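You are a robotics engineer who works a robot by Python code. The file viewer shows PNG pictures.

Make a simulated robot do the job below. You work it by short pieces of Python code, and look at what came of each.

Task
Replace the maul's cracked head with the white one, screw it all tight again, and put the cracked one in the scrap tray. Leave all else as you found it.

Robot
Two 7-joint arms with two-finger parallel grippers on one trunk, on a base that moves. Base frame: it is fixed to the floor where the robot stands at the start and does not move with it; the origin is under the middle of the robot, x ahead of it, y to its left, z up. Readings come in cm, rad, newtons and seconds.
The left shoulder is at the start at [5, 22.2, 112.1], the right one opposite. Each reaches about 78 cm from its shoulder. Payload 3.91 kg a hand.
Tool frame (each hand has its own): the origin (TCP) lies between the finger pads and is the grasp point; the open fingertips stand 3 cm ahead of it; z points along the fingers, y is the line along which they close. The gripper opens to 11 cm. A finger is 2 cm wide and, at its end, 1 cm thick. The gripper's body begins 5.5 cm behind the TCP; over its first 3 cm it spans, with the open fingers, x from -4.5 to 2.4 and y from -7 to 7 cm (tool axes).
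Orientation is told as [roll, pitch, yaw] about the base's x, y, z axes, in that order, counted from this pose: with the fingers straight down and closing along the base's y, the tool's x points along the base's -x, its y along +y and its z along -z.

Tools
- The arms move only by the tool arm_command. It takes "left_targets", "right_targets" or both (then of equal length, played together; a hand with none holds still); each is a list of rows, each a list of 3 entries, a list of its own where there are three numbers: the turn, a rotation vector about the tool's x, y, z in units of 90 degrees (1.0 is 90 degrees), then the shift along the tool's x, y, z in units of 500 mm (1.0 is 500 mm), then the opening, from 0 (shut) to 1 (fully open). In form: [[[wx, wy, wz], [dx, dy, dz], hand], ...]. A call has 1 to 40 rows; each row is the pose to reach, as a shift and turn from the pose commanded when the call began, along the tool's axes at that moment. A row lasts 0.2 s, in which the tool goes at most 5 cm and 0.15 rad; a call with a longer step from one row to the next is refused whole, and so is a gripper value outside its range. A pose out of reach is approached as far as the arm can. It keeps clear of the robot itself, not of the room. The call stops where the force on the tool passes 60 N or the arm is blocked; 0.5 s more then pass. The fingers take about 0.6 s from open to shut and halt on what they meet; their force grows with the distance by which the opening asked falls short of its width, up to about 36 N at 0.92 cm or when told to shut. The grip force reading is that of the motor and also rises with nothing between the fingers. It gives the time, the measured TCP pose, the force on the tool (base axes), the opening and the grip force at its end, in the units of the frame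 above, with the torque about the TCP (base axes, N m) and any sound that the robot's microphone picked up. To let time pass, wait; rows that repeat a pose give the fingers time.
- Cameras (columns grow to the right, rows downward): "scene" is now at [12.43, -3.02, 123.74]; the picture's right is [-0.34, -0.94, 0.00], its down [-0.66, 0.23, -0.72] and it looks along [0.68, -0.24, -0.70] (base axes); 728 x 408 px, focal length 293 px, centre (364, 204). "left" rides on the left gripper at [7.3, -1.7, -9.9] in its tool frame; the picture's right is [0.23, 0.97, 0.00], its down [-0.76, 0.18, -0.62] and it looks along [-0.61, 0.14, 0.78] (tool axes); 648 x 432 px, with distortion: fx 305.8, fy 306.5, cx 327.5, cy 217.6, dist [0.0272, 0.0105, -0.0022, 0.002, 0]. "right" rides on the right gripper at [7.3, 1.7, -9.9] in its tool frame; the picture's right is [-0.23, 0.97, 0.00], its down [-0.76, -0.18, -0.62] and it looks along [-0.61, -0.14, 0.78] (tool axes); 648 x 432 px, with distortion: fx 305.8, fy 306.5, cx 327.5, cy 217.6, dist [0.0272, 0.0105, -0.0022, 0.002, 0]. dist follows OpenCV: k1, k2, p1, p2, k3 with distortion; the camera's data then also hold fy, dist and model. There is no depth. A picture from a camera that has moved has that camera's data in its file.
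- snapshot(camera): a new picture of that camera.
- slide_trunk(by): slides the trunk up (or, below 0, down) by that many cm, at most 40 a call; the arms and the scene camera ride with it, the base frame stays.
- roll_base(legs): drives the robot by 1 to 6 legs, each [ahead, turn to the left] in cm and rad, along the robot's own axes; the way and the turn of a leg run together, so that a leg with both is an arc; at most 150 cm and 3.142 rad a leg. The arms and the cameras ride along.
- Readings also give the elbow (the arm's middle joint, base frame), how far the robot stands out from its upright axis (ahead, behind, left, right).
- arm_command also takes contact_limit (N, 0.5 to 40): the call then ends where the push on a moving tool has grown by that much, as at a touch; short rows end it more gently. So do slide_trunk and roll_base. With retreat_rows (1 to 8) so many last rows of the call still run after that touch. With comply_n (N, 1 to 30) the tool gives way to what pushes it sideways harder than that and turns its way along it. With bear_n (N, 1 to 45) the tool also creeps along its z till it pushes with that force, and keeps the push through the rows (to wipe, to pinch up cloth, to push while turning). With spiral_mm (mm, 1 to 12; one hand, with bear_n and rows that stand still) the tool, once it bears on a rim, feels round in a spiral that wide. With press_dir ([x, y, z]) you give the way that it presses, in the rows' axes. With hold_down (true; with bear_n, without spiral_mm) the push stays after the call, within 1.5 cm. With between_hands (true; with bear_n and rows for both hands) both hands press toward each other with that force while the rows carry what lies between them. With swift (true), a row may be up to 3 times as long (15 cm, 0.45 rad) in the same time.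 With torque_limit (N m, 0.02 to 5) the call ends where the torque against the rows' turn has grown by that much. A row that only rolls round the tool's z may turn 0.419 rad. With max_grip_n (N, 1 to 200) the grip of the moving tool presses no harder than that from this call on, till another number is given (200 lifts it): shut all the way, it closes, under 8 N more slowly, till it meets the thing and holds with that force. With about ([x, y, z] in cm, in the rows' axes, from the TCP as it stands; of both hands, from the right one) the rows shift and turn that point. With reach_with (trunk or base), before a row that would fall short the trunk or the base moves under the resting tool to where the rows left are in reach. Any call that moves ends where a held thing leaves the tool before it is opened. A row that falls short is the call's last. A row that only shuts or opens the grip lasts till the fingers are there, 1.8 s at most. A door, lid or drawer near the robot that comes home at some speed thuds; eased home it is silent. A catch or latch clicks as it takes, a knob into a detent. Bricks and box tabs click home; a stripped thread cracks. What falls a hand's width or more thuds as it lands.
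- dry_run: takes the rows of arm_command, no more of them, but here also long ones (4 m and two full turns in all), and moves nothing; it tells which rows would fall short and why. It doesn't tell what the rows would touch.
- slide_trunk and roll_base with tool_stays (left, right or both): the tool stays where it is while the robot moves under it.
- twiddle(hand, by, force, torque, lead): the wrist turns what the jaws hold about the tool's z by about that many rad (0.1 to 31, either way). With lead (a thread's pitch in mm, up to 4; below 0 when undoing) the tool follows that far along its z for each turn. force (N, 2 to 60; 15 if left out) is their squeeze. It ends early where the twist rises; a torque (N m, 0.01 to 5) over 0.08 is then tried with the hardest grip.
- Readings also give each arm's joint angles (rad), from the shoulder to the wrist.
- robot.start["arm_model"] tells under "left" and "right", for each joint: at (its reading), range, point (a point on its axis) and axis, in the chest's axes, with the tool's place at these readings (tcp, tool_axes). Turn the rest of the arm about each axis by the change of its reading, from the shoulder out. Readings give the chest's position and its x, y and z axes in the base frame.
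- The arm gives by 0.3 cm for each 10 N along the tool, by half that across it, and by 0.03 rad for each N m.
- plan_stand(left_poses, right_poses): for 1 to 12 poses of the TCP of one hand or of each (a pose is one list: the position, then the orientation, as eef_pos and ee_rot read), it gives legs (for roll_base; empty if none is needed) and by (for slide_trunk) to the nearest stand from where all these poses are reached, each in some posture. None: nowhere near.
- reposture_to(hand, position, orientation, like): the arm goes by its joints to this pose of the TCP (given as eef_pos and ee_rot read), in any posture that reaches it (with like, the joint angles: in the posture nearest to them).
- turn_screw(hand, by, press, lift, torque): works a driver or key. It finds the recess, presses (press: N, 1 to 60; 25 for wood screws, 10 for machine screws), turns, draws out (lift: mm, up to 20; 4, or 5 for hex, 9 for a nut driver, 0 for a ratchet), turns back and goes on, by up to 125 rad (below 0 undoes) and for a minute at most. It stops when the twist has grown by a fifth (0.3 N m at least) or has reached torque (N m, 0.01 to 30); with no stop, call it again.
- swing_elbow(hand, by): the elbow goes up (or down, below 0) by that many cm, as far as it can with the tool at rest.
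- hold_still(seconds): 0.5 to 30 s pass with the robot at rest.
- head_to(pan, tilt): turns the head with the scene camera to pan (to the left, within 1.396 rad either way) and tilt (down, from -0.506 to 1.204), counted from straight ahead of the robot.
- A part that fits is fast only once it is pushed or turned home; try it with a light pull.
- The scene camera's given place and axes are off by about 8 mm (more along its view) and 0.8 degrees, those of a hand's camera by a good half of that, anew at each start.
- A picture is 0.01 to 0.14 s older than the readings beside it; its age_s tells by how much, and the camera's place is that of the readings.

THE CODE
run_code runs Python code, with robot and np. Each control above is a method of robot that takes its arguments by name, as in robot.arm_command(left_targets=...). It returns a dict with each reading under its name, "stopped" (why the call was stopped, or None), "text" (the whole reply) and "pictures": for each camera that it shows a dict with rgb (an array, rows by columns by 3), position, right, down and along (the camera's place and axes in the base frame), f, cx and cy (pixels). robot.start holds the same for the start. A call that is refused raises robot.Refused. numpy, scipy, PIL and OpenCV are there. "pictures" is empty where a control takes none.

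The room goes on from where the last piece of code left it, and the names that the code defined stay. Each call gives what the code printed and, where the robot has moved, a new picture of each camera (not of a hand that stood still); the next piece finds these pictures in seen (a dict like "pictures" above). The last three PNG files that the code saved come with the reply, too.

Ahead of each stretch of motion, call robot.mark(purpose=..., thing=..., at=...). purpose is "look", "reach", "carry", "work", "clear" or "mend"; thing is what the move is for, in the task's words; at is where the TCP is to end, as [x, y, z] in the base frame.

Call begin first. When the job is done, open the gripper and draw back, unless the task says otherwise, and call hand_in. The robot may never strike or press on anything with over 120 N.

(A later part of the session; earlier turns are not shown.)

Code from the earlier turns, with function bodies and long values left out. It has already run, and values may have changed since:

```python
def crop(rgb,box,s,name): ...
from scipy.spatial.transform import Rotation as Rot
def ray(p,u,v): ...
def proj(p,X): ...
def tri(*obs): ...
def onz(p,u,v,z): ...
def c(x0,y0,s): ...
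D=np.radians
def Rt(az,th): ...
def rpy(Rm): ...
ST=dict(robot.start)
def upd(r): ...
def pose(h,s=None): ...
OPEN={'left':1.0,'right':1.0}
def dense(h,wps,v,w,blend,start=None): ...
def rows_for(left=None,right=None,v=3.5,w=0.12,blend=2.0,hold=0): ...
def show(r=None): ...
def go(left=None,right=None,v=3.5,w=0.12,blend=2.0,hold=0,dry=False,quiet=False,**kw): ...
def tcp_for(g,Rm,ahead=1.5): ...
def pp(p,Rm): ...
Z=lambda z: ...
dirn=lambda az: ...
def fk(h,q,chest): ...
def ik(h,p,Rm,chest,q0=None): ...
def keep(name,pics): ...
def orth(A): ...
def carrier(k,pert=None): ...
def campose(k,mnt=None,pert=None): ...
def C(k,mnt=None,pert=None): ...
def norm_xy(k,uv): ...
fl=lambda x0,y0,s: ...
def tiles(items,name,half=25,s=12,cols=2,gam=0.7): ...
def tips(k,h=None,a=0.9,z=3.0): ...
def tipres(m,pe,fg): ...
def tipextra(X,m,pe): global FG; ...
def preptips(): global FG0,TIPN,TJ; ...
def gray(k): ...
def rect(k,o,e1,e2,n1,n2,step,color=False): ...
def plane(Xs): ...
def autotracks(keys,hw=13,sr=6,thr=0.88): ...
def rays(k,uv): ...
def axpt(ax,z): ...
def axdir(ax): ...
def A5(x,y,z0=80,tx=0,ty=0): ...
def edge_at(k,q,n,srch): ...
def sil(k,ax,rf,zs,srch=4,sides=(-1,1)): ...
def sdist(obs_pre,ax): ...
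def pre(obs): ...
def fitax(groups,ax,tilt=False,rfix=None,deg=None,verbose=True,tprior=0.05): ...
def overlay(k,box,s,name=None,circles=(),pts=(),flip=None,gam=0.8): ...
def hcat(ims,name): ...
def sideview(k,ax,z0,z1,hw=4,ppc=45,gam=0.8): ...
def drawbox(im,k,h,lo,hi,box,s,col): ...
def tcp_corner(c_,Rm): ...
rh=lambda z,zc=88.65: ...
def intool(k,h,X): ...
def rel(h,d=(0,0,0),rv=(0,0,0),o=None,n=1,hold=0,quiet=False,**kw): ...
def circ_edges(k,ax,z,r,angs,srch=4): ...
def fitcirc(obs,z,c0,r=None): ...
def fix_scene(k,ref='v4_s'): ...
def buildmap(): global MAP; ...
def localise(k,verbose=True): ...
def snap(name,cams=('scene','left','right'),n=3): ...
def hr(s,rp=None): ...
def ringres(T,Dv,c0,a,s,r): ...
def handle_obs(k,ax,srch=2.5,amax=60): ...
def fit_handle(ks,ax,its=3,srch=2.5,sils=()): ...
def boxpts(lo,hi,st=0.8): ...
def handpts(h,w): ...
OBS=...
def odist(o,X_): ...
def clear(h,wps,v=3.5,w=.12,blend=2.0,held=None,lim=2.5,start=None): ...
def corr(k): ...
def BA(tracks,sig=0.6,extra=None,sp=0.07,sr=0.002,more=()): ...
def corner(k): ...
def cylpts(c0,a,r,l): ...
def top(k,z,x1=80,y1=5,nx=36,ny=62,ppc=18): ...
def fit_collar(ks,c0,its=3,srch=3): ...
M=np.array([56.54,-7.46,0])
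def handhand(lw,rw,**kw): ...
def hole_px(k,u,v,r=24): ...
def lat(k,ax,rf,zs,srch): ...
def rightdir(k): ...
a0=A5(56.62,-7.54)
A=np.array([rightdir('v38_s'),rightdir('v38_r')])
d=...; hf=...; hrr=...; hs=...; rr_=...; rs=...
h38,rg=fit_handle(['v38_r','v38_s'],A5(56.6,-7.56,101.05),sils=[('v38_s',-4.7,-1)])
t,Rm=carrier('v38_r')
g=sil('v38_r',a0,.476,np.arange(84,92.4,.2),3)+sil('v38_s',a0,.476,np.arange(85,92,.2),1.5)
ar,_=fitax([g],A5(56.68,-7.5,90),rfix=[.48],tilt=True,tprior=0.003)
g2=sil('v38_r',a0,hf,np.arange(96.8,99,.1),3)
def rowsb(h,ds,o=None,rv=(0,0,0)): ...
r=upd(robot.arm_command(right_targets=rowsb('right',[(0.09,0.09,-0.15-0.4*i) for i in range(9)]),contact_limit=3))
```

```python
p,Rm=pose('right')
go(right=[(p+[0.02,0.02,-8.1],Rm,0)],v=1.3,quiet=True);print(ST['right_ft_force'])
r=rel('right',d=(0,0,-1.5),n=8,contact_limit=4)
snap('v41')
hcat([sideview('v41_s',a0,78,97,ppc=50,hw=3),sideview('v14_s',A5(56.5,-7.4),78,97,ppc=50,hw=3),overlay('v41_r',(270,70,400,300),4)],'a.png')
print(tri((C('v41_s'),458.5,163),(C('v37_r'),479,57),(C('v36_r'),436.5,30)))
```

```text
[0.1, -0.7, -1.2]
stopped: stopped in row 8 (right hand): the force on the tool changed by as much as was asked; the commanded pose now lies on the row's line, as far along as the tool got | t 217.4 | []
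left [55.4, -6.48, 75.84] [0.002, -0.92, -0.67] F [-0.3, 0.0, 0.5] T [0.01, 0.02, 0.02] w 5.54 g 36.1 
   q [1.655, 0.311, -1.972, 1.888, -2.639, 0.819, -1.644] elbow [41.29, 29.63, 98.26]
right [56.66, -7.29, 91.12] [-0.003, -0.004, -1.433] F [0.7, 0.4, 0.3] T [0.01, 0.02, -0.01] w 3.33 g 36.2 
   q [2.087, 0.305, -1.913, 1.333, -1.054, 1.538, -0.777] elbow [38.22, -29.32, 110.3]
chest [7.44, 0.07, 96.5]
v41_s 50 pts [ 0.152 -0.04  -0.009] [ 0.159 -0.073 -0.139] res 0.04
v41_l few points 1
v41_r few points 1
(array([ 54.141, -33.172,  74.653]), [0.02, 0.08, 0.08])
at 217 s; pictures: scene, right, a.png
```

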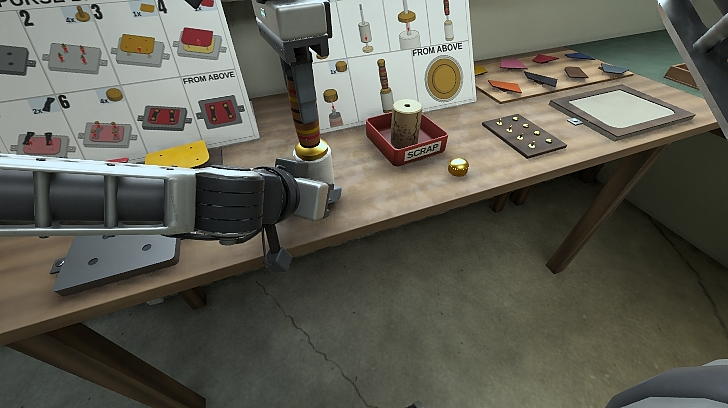

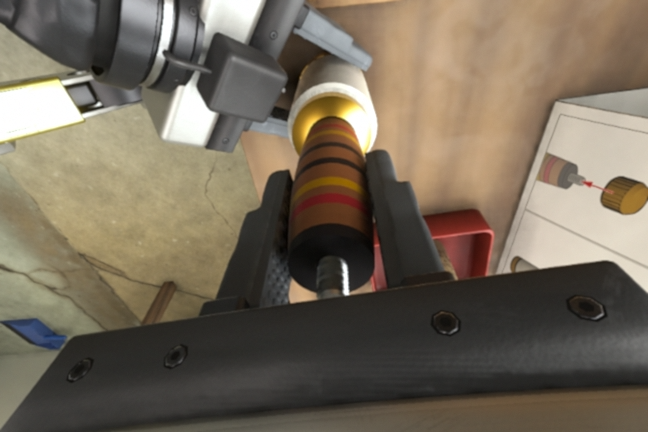

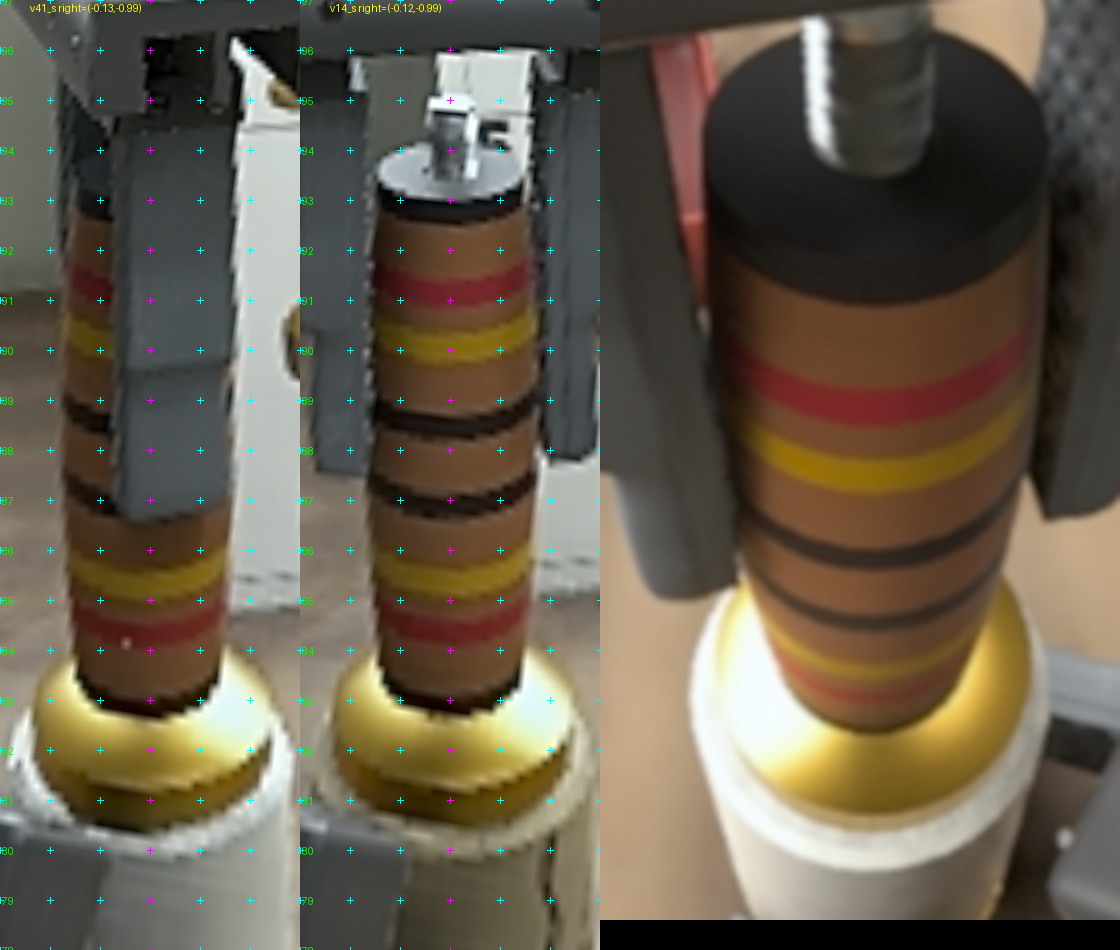

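```python
p,Rm=pose('right');PO=np.array([54.1,-33.15,0]);RP_=Rt(-50,0)
OBS['handle']=('c',*M[:2],1.72,93.8)
rw=[(p+Z(8.8),Rm,0.5,2.5),(p+Z(9)+[-.5,-7,0],Rm,0.5,3),(PO+[0,2,89],RP_,0.5),(PO+Z(79.5),RP_,0.48,2.5)]
OPEN['right']=0.48;clear('right',rw);r=go(right=rw,dry=True);OPEN['right']=0.
if 'every row' in r['text']:
    robot.mark(purpose='clear',thing="maul's handle",at=list(map(float,rw[0][0])))
    rel('right',o=0.48,quiet=True)
    robot.mark(purpose='reach',thing="maul's pommel",at=list(PO+Z(76.15)))
    go(right=rw)
    snap('v42')
    def fit_pommel(k,c0,its=3,srch=4):
        x=np.array(c0,float)
        for it in range(its):
            e=circ_edges(k,A5(*x[:2]),x[2],1.7,np.arange(-75,76,7.5),srch);s_,sd=fitcirc(e,x[2],x,r=1.7);x[:2]=s_[:2]
        print(k,'pommel',x,sd);return x,e
    px,e=fit_pommel('v42_r',PO+Z(73.0));print(carrier('v42_r')[0])
    hcat([overlay('v42_r',(280,90,390,220),7,pts=e,circles=[(A5(*px[:2]),73,1.7),(A5(*px[:2]),74.5,1.7)]),sideview('v42_s',a0,78,97,ppc=50,hw=3)],'a.png')
```

```text
right clearances {('finger', 'rod'): 2.1, ('finger', 'pommel'): 1.5, ('finger', 'trayN'): 1.4, ('finger', 'handle'): 0.9, ('body', 'rod'): 1.6}
18 rows every row is in reach
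stopped: None | t 221.9 | []
left [55.4, -6.47, 75.84] [0.001, -0.92, -0.672] F [-0.8, 0.1, -0.3] T [0.0, 0.0, -0.05] w 5.54 g 35.7 
   q [1.655, 0.311, -1.974, 1.888, -2.637, 0.817, -1.644] elbow [41.29, 29.63, 98.26]
right [54.04, -33.21, 79.43] [-0.001, 0.002, -0.874] F [0.8, -0.4, 0.1] T [-0.01, -0.04, 0.03] w 5.36 g 0.0 
   q [1.948, 1.023, -2.025, 1.635, -1.382, 1.436, -1.709] elbow [28.57, -46.45, 101.91]
chest [7.44, 0.07, 96.53]
v42_s 45 pts [ 0.151 -0.038 -0.014] [ 0.243 -0.081 -0.058] res 0.05
v42_l few points 1
v42_r few points 0
v42_r pommel [ 54.062 -33.033  73.   ] 0.02786613522684858
[ 54.04 -33.21  79.43]
at 222 s; pictures: scene, right, a.png
```

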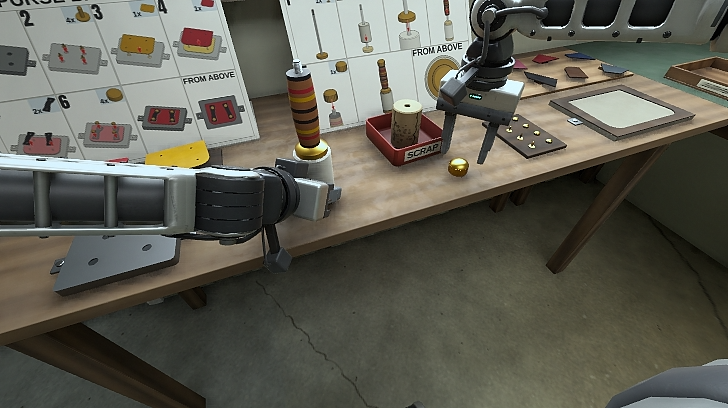

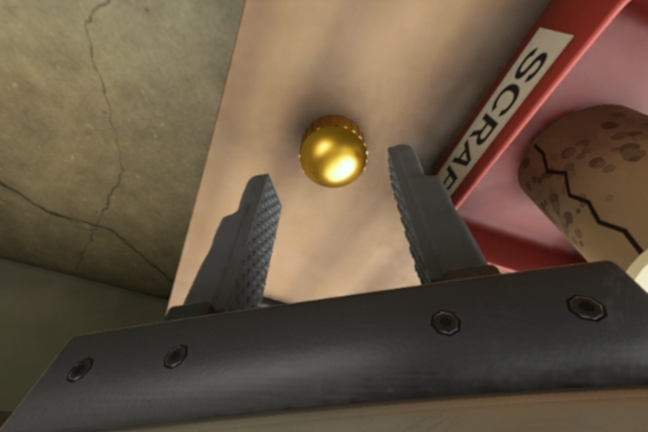

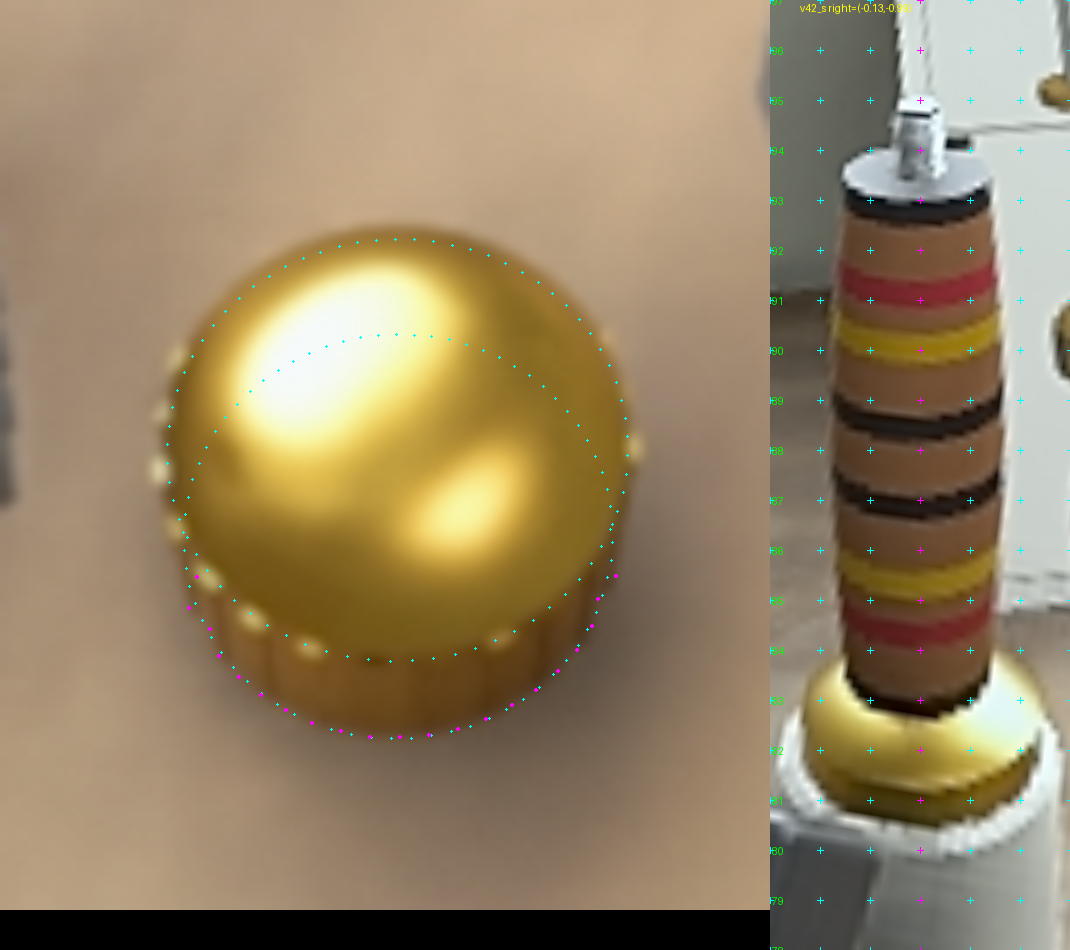

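```python
d=np.array([0.04,0.13,-3.2])
r=upd(robot.arm_command(right_targets=rowsb('right',[d*f for f in(.2,.55,.85,1)],o=0.42)+rowsb('right',[d],o=0.)));OPEN['right']=0.;show(r)
snap('v43',cams=('scene','right'))
t,Rm=carrier('v43_r');px,e=fit_pommel('v43_r',np.r_[t[:2],73.0]);print(intool('v43_r','right',px))
ims=[]
for k in('v43_r','v7_r','v10_r'):
    t,Rm=carrier(k);a=-Rm[:,2];ax=A5(*t[:2],t[2],a[0]/a[2],a[1]/a[2])
    ims.append(overlay(k,(285,125,380,235),6,circles=[(ax,t[2]-3.25,1.7),(ax,t[2]-1.7,1.7)]))
hcat(ims,'a.png')
```

```text
stopped: None | t 223.5 | []
left [55.4, -6.47, 75.84] [0.0, -0.921, -0.671] F [-0.3, 0.4, -0.4] T [-0.01, -0.02, 0.01] w 5.54 g 36.1 
   q [1.655, 0.311, -1.974, 1.888, -2.637, 0.817, -1.644] elbow [41.29, 29.63, 98.26]
right [54.03, -33.11, 76.27] [-0.003, 0.004, -0.874] F [-0.4, -0.6, -0.1] T [0.01, 0.0, 0.06] w 3.36 g 36.1 
   q [1.88, 1.016, -2.037, 1.637, -1.417, 1.365, -1.698] elbow [29.54, -46.67, 101.01]
chest [7.44, 0.07, 96.53]
v43_s 48 pts [ 0.144 -0.033 -0.019] [ 0.222 -0.079 -0.066] res 0.07
v43_r few points 0
v43_r pommel [ 54.036 -33.12   73.   ] 0.05348208566286971
[-0.025  0.008  3.27 ]
at 224 s; pictures: scene, right, a.png
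```

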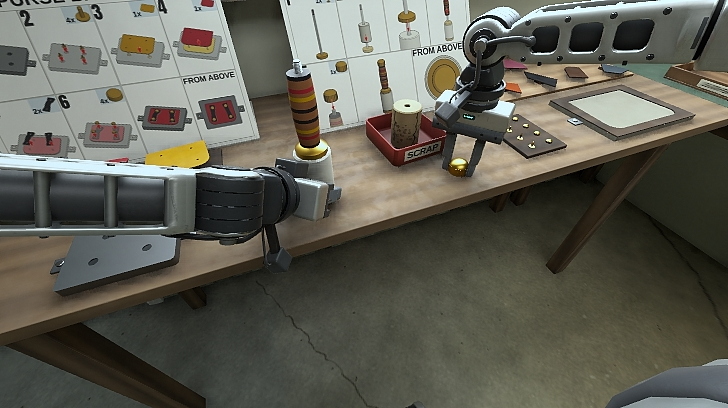

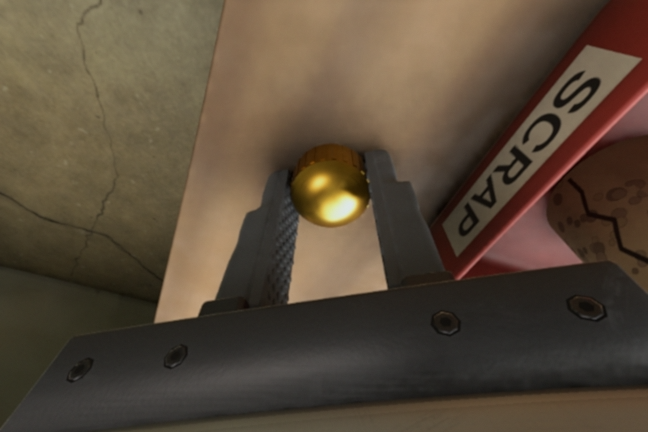

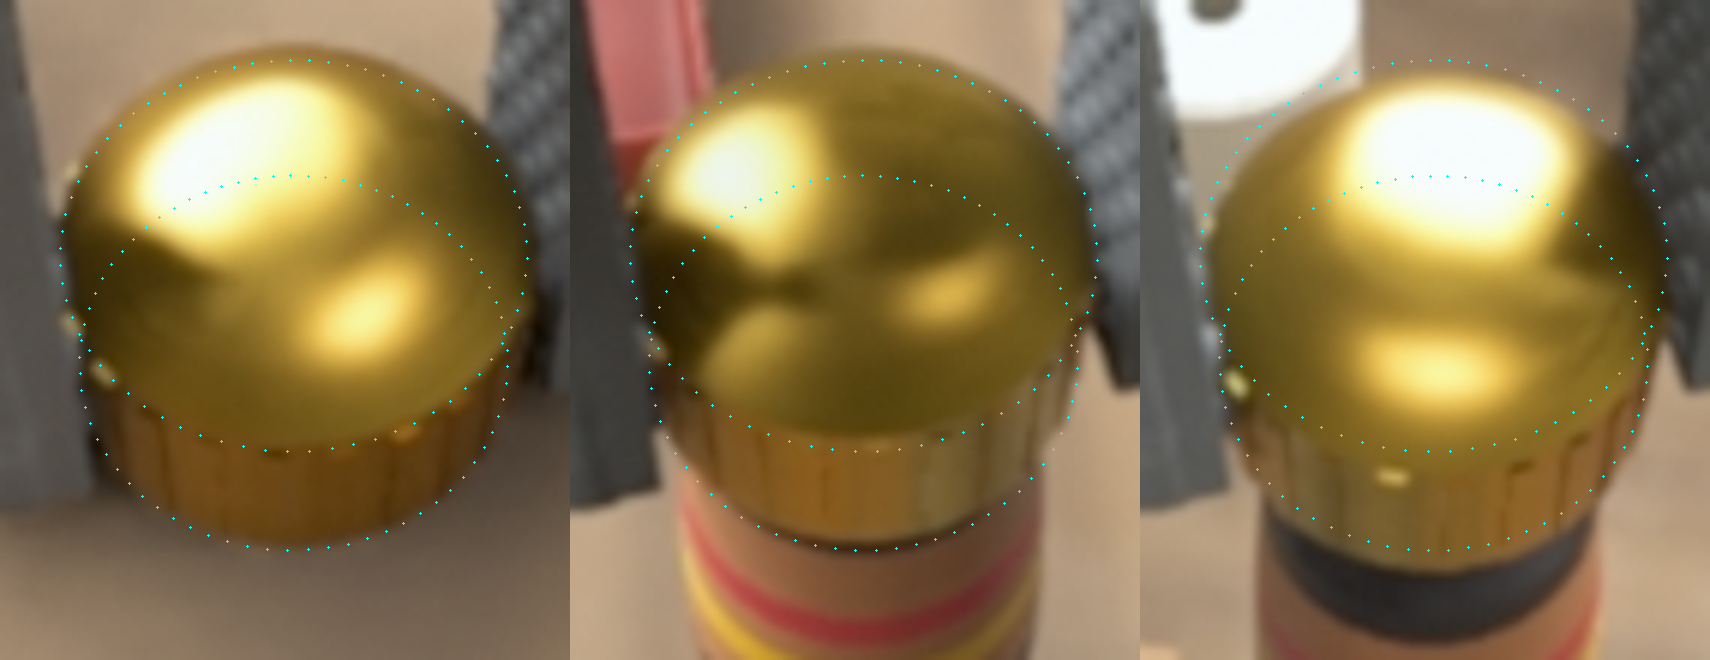

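```python
M=np.array([56.62,-7.48,0]);del OBS['pommel']
p,Rm=pose('right');Ro=Rot.from_euler('z',D(-28)).as_matrix()@Rm;Po=M+Z(98.9)
rw=[(p+Z(6),Rm,0,2.2),([55,-25,97],Ro,0),(Po+[0,-6,1],Ro,0,3),(Po,Ro,0,2)]
clear('right',rw,held=cylpts(np.array([0,0,3.25]),[0,0,-1],1.7,2));r=go(right=rw,dry=True)
if 'every row' in r['text']:
    robot.mark(purpose='carry',thing="maul's pommel (onto the thread)",at=list(M+Z(98)))
    go(right=rw)
    snap('v44',n=5)
    a0=A5(*M[:2]);t,Rm=carrier('v44_r');print('pommel bottom',t+3.25*Rm[:,2])
    hcat([sideview('v44_s',a0,89,99,ppc=95,hw=3),sideview('v44_r',a0,88,99,ppc=85,hw=3),sideview('v7_s',A5(56.5,-7.38),89,99,ppc=95,hw=3)],'a.png')
```

```text
right clearances {('finger', 'rod'): 1.5, ('finger', 'table'): 0.4, ('finger', 'trayN'): 1.9, ('finger', 'handle'): 2.1, ('held', 'rod'): 0.6, ('held', 'table'): 0.1, ('held', 'handle'): 1.8}
17 rows every row is in reach
stopped: None | t 227.4 | []
left [55.4, -6.47, 75.84] [0.0, -0.921, -0.671] F [-0.9, -0.2, 0.7] T [0.01, -0.02, -0.02] w 5.54 g 36.0 
   q [1.655, 0.311, -1.972, 1.888, -2.637, 0.819, -1.644] elbow [41.29, 29.63, 98.26]
right [56.6, -7.27, 98.92] [-0.002, 0.001, -1.361] F [-0.5, -0.8, -2.3] T [-0.03, 0.03, 0.02] w 3.36 g 35.8 
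   q [2.166, 0.26, -1.824, 1.162, -1.009, 1.724, -0.911] elbow [36.9, -28.24, 112.45]
chest [7.45, 0.07, 96.5]
v44_s 51 pts [ 0.145 -0.035 -0.009] [ 0.123 -0.088 -0.155] res 0.05
v44_l few points 1
v44_r few points 3
pommel bottom [56.593 -7.268 95.67 ]
at 227 s; pictures: scene, right, a.png
```

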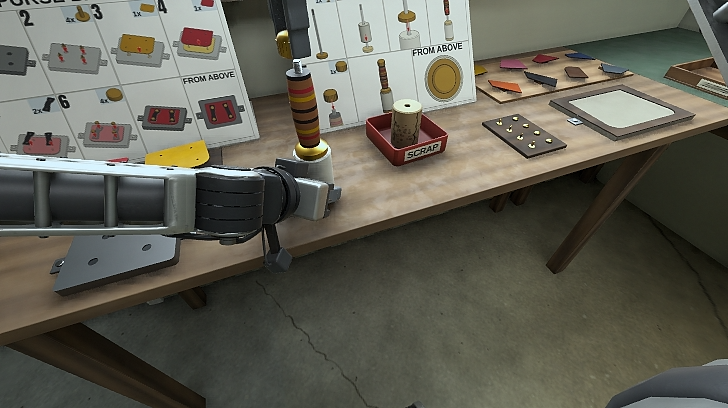

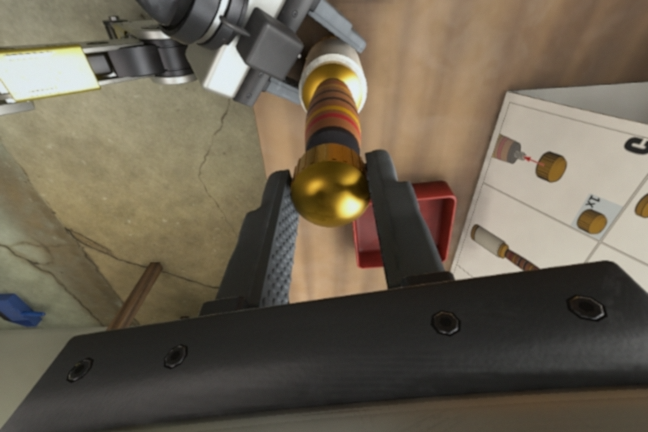

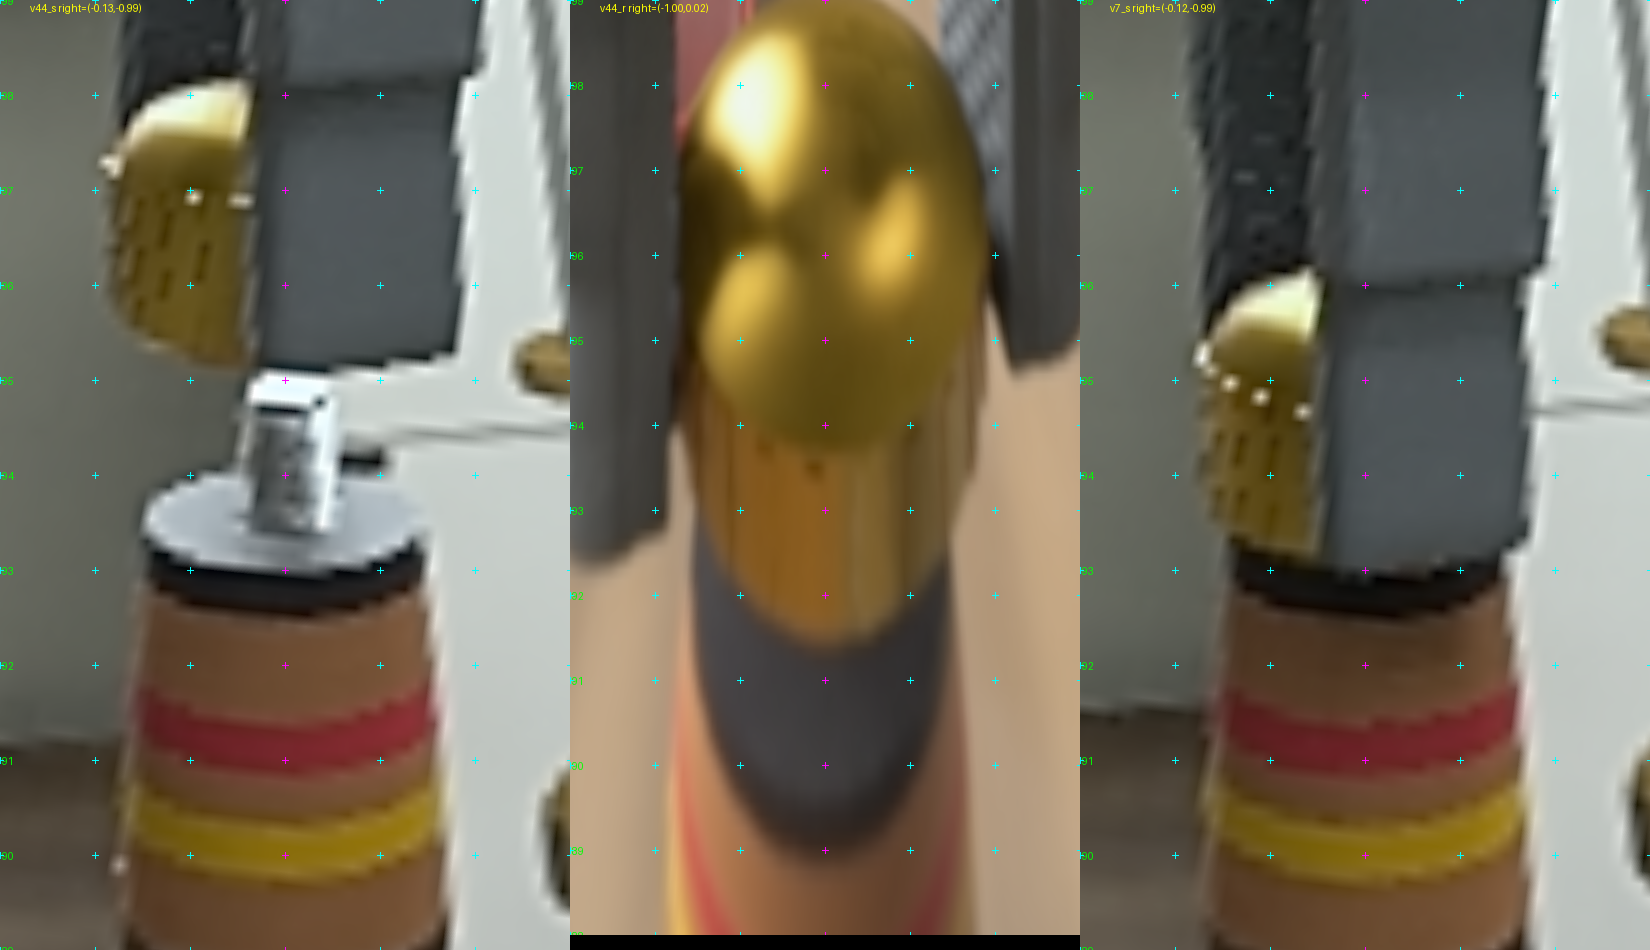

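```python
r=upd(robot.arm_command(right_targets=rowsb('right',[(0.07,-0.2,-0.1-0.17*i) for i in range(9)]),contact_limit=4));show(r)
snap('v45',n=5,cams=('scene','right'))
hcat([sideview('v45_s',a0,89,99,ppc=95,hw=3),sideview('v45_r',a0,88,99,ppc=85,hw=3),sideview('v10_s',A5(56.5,-7.38),89,99,ppc=95,hw=3)],'a.png')
```

```text
stopped: None | t 229.4 | []
left [55.4, -6.48, 75.84] [0.003, -0.918, -0.671] F [0.1, -0.7, -0.5] T [0.02, 0.04, 0.02] w 5.54 g 35.9 
   q [1.655, 0.311, -1.972, 1.888, -2.637, 0.819, -1.646] elbow [41.29, 29.63, 98.26]
right [56.71, -7.57, 97.58] [-0.002, 0.001, -1.361] F [-0.3, 0.6, -2.5] T [0.02, -0.07, 0.0] w 3.36 g 36.0 
   q [2.145, 0.278, -1.831, 1.201, -1.025, 1.693, -0.899] elbow [37.35, -28.4, 111.74]
chest [7.46, 0.07, 96.5]
v45_s 48 pts [ 0.141 -0.037 -0.006] [ 0.107 -0.071 -0.138] res 0.04
v45_r few points 2
at 229 s; pictures: scene, right, a.png
```

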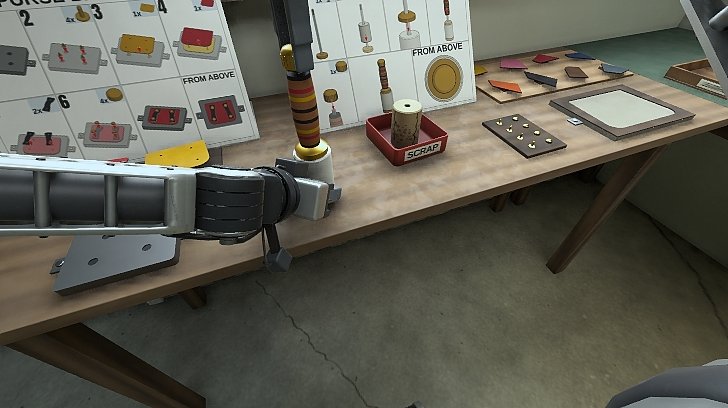

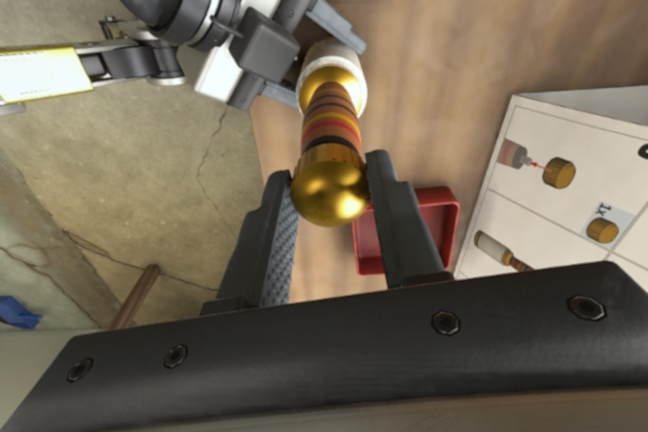

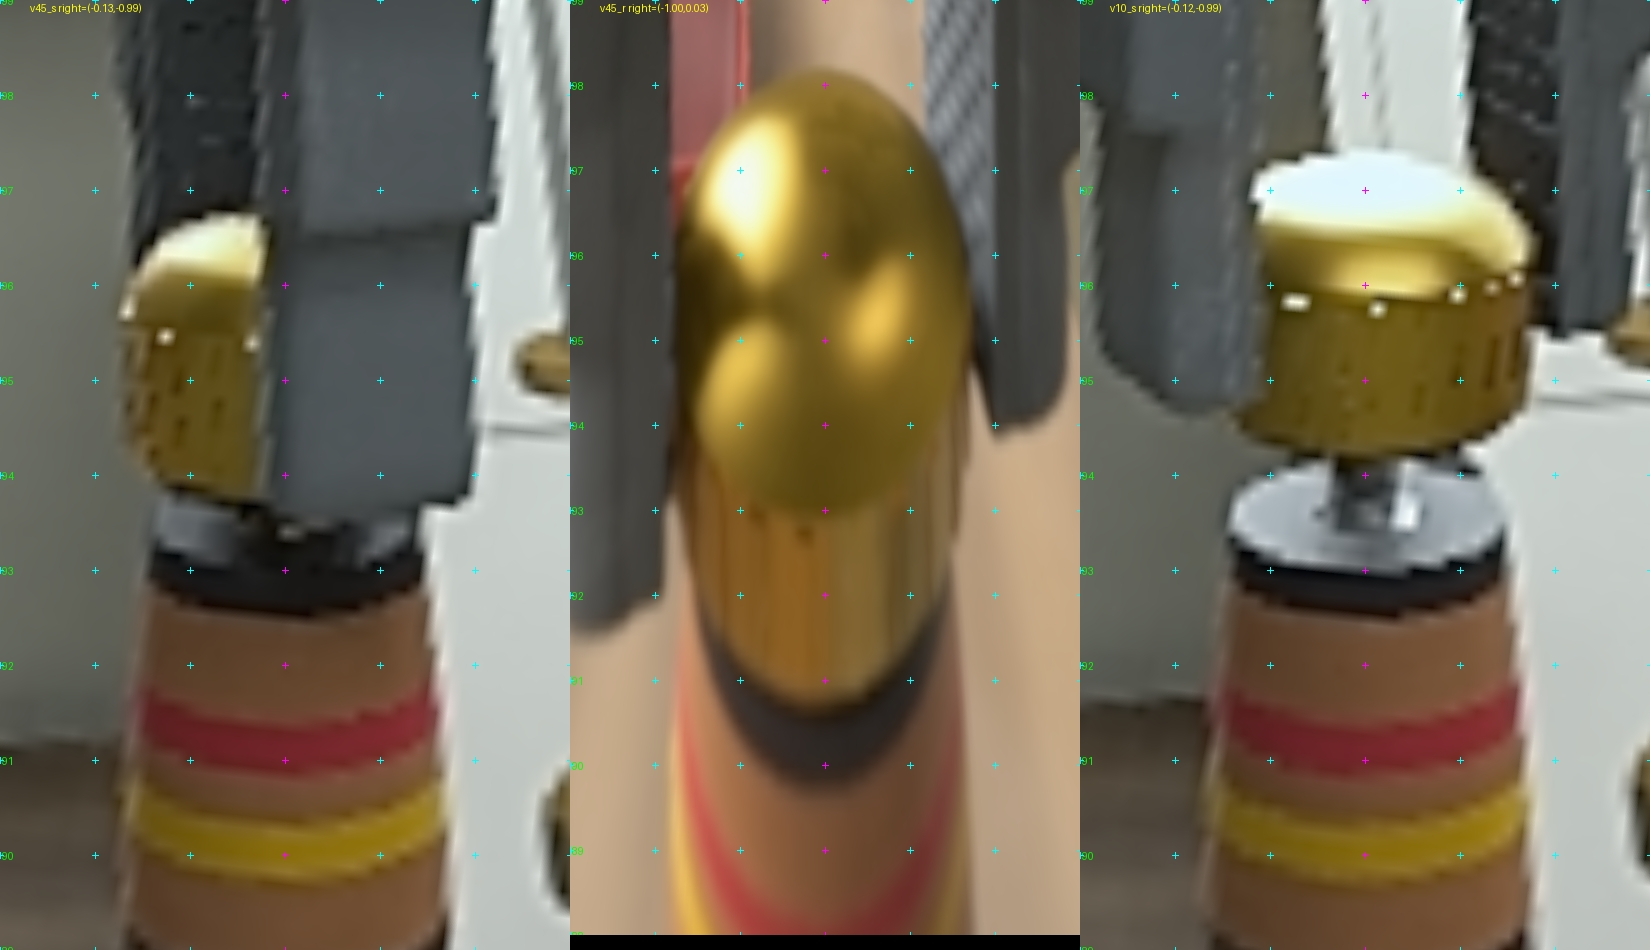

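```python
r=rel('right',d=(0,0,-0.55),n=7,contact_limit=3.5)
snap('v46',n=5,cams=('scene','right'))
hcat([sideview('v46_s',a0,89,99,ppc=95,hw=3),sideview('v45_s',a0,89,99,ppc=95,hw=3),sideview('v9_s',A5(56.5,-7.38),89,99,ppc=95,hw=3)],'a.png')
```

```text
stopped: stopped in row 3 (right hand): the force on the tool changed by as much as was asked; the commanded pose now lies on the row's line, as far along as the tool got | t 230.6 | []
left [55.4, -6.48, 75.84] [0.005, -0.92, -0.672] F [-0.2, 0.1, 1.1] T [-0.01, -0.05, -0.01] w 5.54 g 36.0 
   q [1.655, 0.311, -1.972, 1.888, -2.637, 0.819, -1.644] elbow [41.29, 29.63, 98.26]
right [56.69, -7.57, 97.57] [-0.002, 0.001, -1.361] F [0.2, 1.0, -0.1] T [0.02, -0.03, -0.01] w 3.36 g 35.7 
   q [2.145, 0.278, -1.831, 1.201, -1.025, 1.693, -0.899] elbow [37.35, -28.4, 111.74]
chest [7.44, 0.07, 96.5]
v46_s 53 pts [ 0.141 -0.038 -0.008] [ 0.121 -0.1   -0.094] res 0.05
v46_r few points 2
at 231 s; pictures: scene, a.png
```

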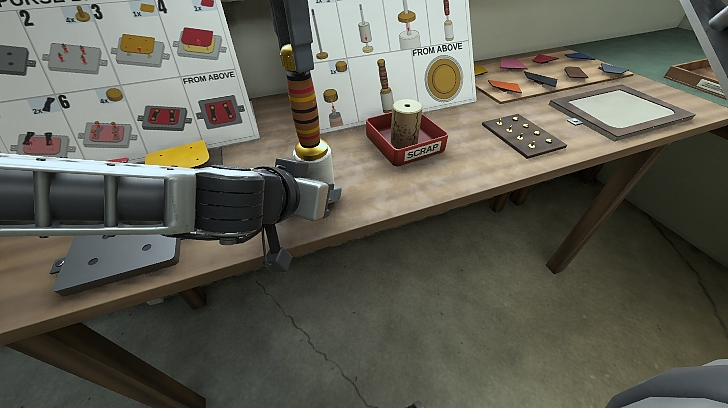

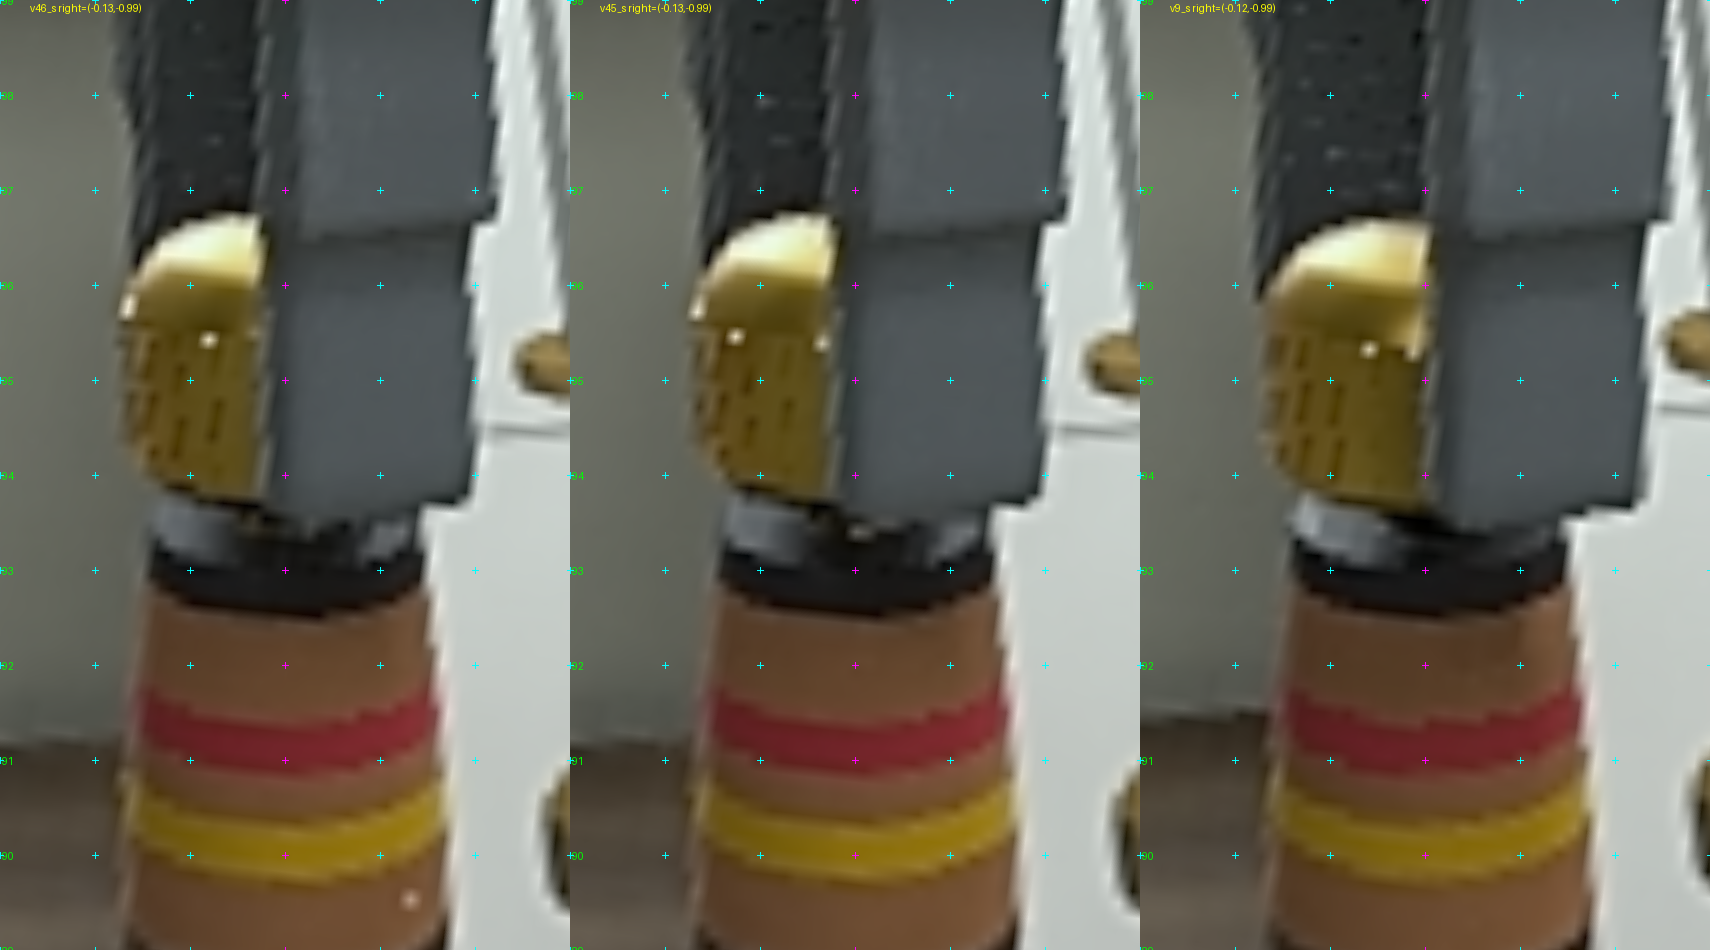

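```python
robot.mark(purpose='work',thing="maul's pommel (screw on)",at=list(M+Z(96.95)))
rel('right',d=(0,0,-0.08),quiet=True)
r=upd(robot.twiddle(hand='right',by=12.6,force=25,torque=0.3,lead=1.5));print(r['text'])
snap('v47',n=5)
hcat([sideview('v47_s',a0,89,99,ppc=95,hw=3),sideview('v46_s',a0,89,99,ppc=95,hw=3),sideview('v6_s',A5(56.5,-7.38),89,99,ppc=95,hw=3)],'a.png')
```

```text
clock: 256.1
left_eef_pos: [55.4, -6.47, 75.84]
left_ee_rot: [0.001, -0.917, -0.671]
left_ft_force: [-0.2, 0.2, 0.1]
left_mean force: [-0.46, 0.1, 0.48]
left_ft_torque: [0.08, 0.08, -0.02]
left_width: 5.54
left_finger_force: 36.5
left_joint angles: [1.658, 0.311, -1.972, 1.888, -2.63, 0.817, -1.648]
left_elbow: [41.29, 29.63, 98.26]
right_eef_pos: [56.52, -7.49, 97.21]
right_ee_rot: [-0.011, -0.005, 1.739]
right_ft_force: [0.2, 0.0, 0.4]
right_mean force: [0.02, -0.07, 0.48]
right_ft_torque: [0.03, -0.01, -0.01]
right_width: 5.19
right_finger_force: 0.1
right_joint angles: [2.1, 0.297, -1.749, 1.225, -1.094, 1.717, 2.321]
right_elbow: [37.58, -29.07, 110.77]
trunk travel left (down, up): [-20.7, 27.5]
robot x, y, heading: [7.42, -0.26, 0.004]
stands out: [54.8, 29.3, 35.8, 35.9]
chest position: [7.52, -0.02, 96.39]
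chest axes: [[1.0, 0.0, 0.0001], [0.0, 1.0, 0.0], [-0.0001, 0.0, 1.0]]
head pan, tilt: [-0.344, 0.77]
fingers rolled: 12.601
strokes: 5
v47_s 51 pts [0.064 0.049 0.018] [ 0.17  -0.108 -0.087] res 0.04
v47_l few points 1
v47_r 16 pts [-0.118 -0.026 -0.043] [-1.228  1.465  1.292] res 0.15
at 256 s; pictures: scene, right, a.png
```

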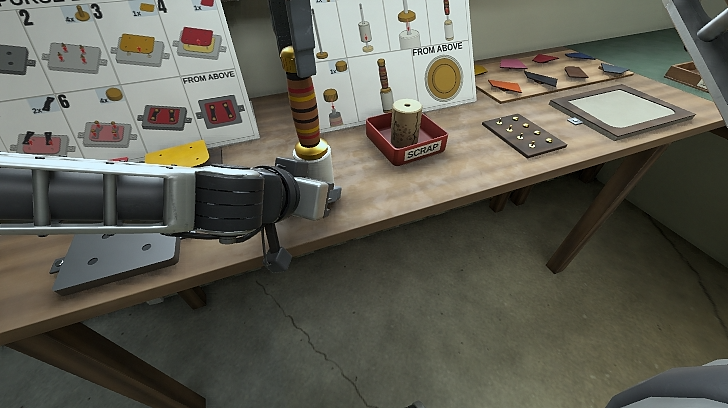

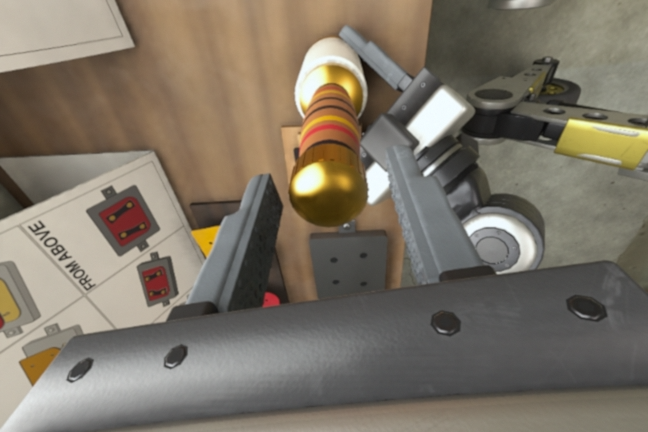

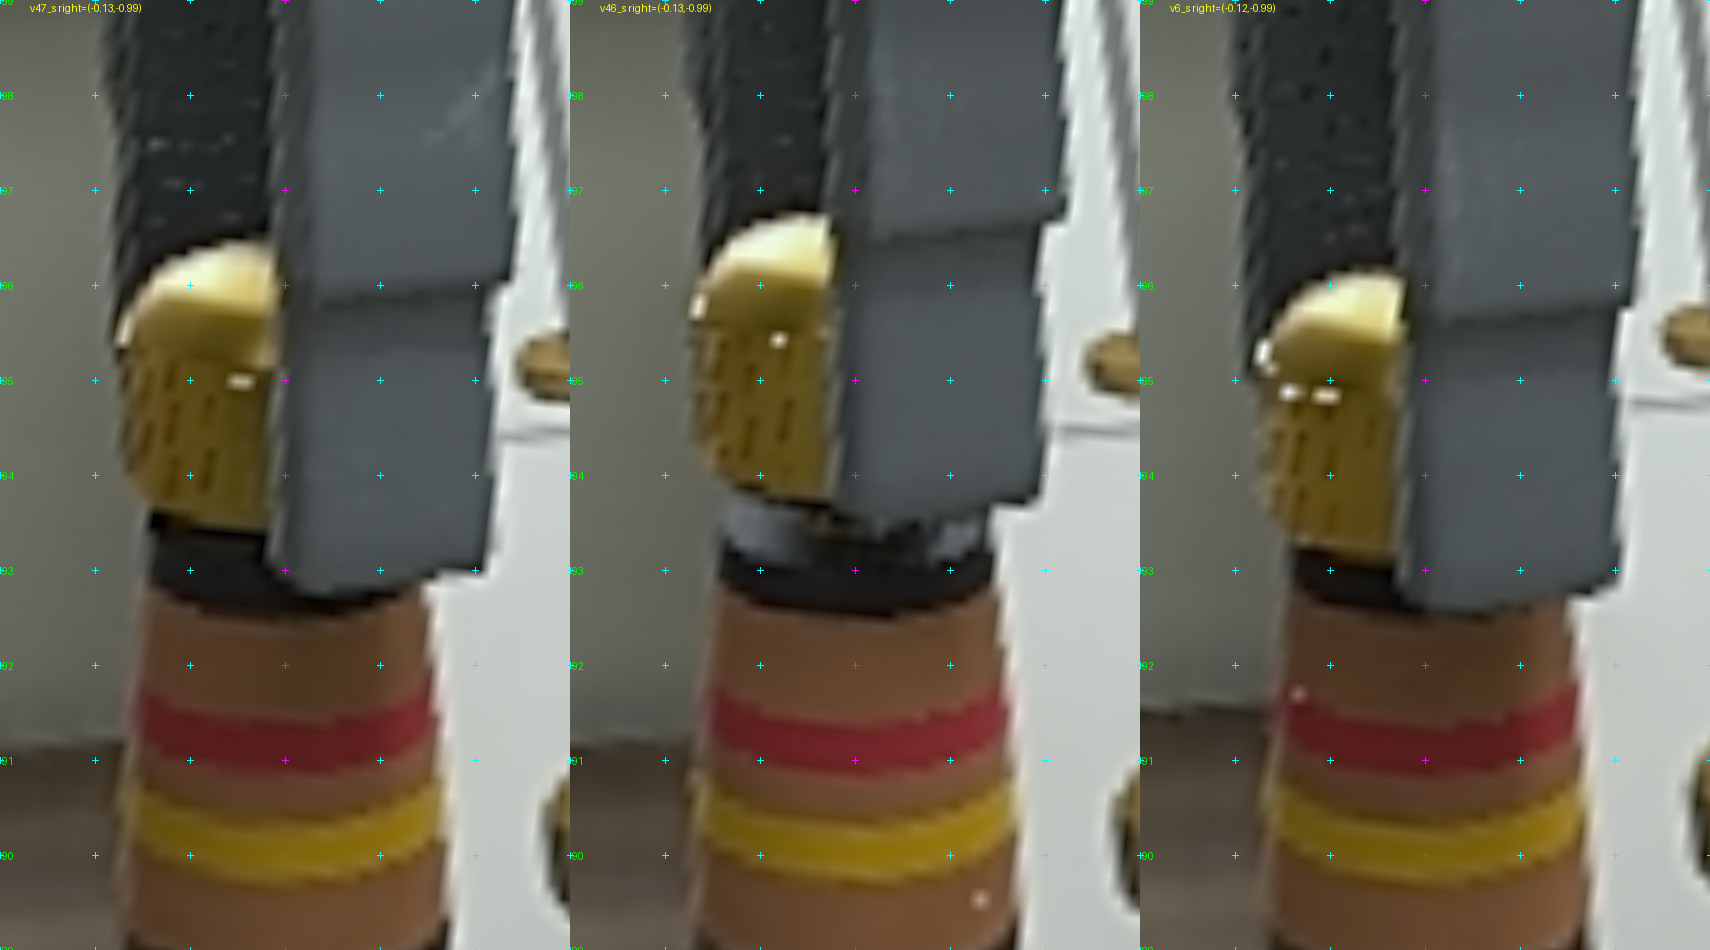

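```python
robot.mark(purpose='work',thing="maul's pommel (screw tight)",at=list(M+Z(96.9)))
r=upd(robot.twiddle(hand='right',by=22,force=25,torque=0.6,lead=1.5));print(r['text'])
snap('v48',n=5)
hcat([sideview('v48_s',a0,89,99,ppc=95,hw=3),sideview('v47_s',a0,89,99,ppc=95,hw=3),sideview('v6_s',A5(56.5,-7.38),89,99,ppc=95,hw=3)],'a.png')
```

```text
clock: 301.6
left_eef_pos: [55.39, -6.46, 75.84]
left_ee_rot: [0.002, -0.916, -0.667]
left_ft_force: [-0.9, 0.4, -0.2]
left_mean force: [-1.03, 0.76, -0.42]
left_ft_torque: [0.07, 0.1, 0.07]
left_width: 5.54
left_finger_force: 35.7
left_joint angles: [1.658, 0.311, -1.972, 1.888, -2.628, 0.82, -1.646]
left_elbow: [41.29, 29.63, 98.26]
right_eef_pos: [56.53, -7.43, 97.0]
right_ee_rot: [0.004, 0.005, -0.641]
right_ft_force: [0.2, 0.2, -0.6]
right_mean force: [0.15, 0.31, -0.46]
right_ft_torque: [0.03, 0.02, 0.01]
right_width: 5.13
right_finger_force: 0.0
right_joint angles: [1.817, 0.278, -1.278, 1.216, -1.456, 1.983, -1.501]
right_elbow: [40.7, -28.45, 104.24]
trunk travel left (down, up): [-20.6, 27.6]
robot x, y, heading: [7.43, -0.26, 0.004]
stands out: [54.3, 29.3, 35.7, 35.6]
chest position: [7.52, -0.02, 96.4]
chest axes: [[1.0, 0.0, 0.0], [0.0, 1.0, 0.0], [0.0, 0.0, 1.0]]
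head pan, tilt: [-0.344, 0.77]
fingers rolled: 13.666
strokes: 8
stopped: it turns too hard, or the strokes slip, at about 0.56 N m
v48_s 45 pts [0.074 0.038 0.012] [ 0.175 -0.145  0.03 ] res 0.03
v48_l few points 1
v48_r 4 pts [ 0.022 -0.057 -0.04 ] [ 1.144 -0.372 -1.399] res 0.21
at 302 s; pictures: scene, right, a.png
```

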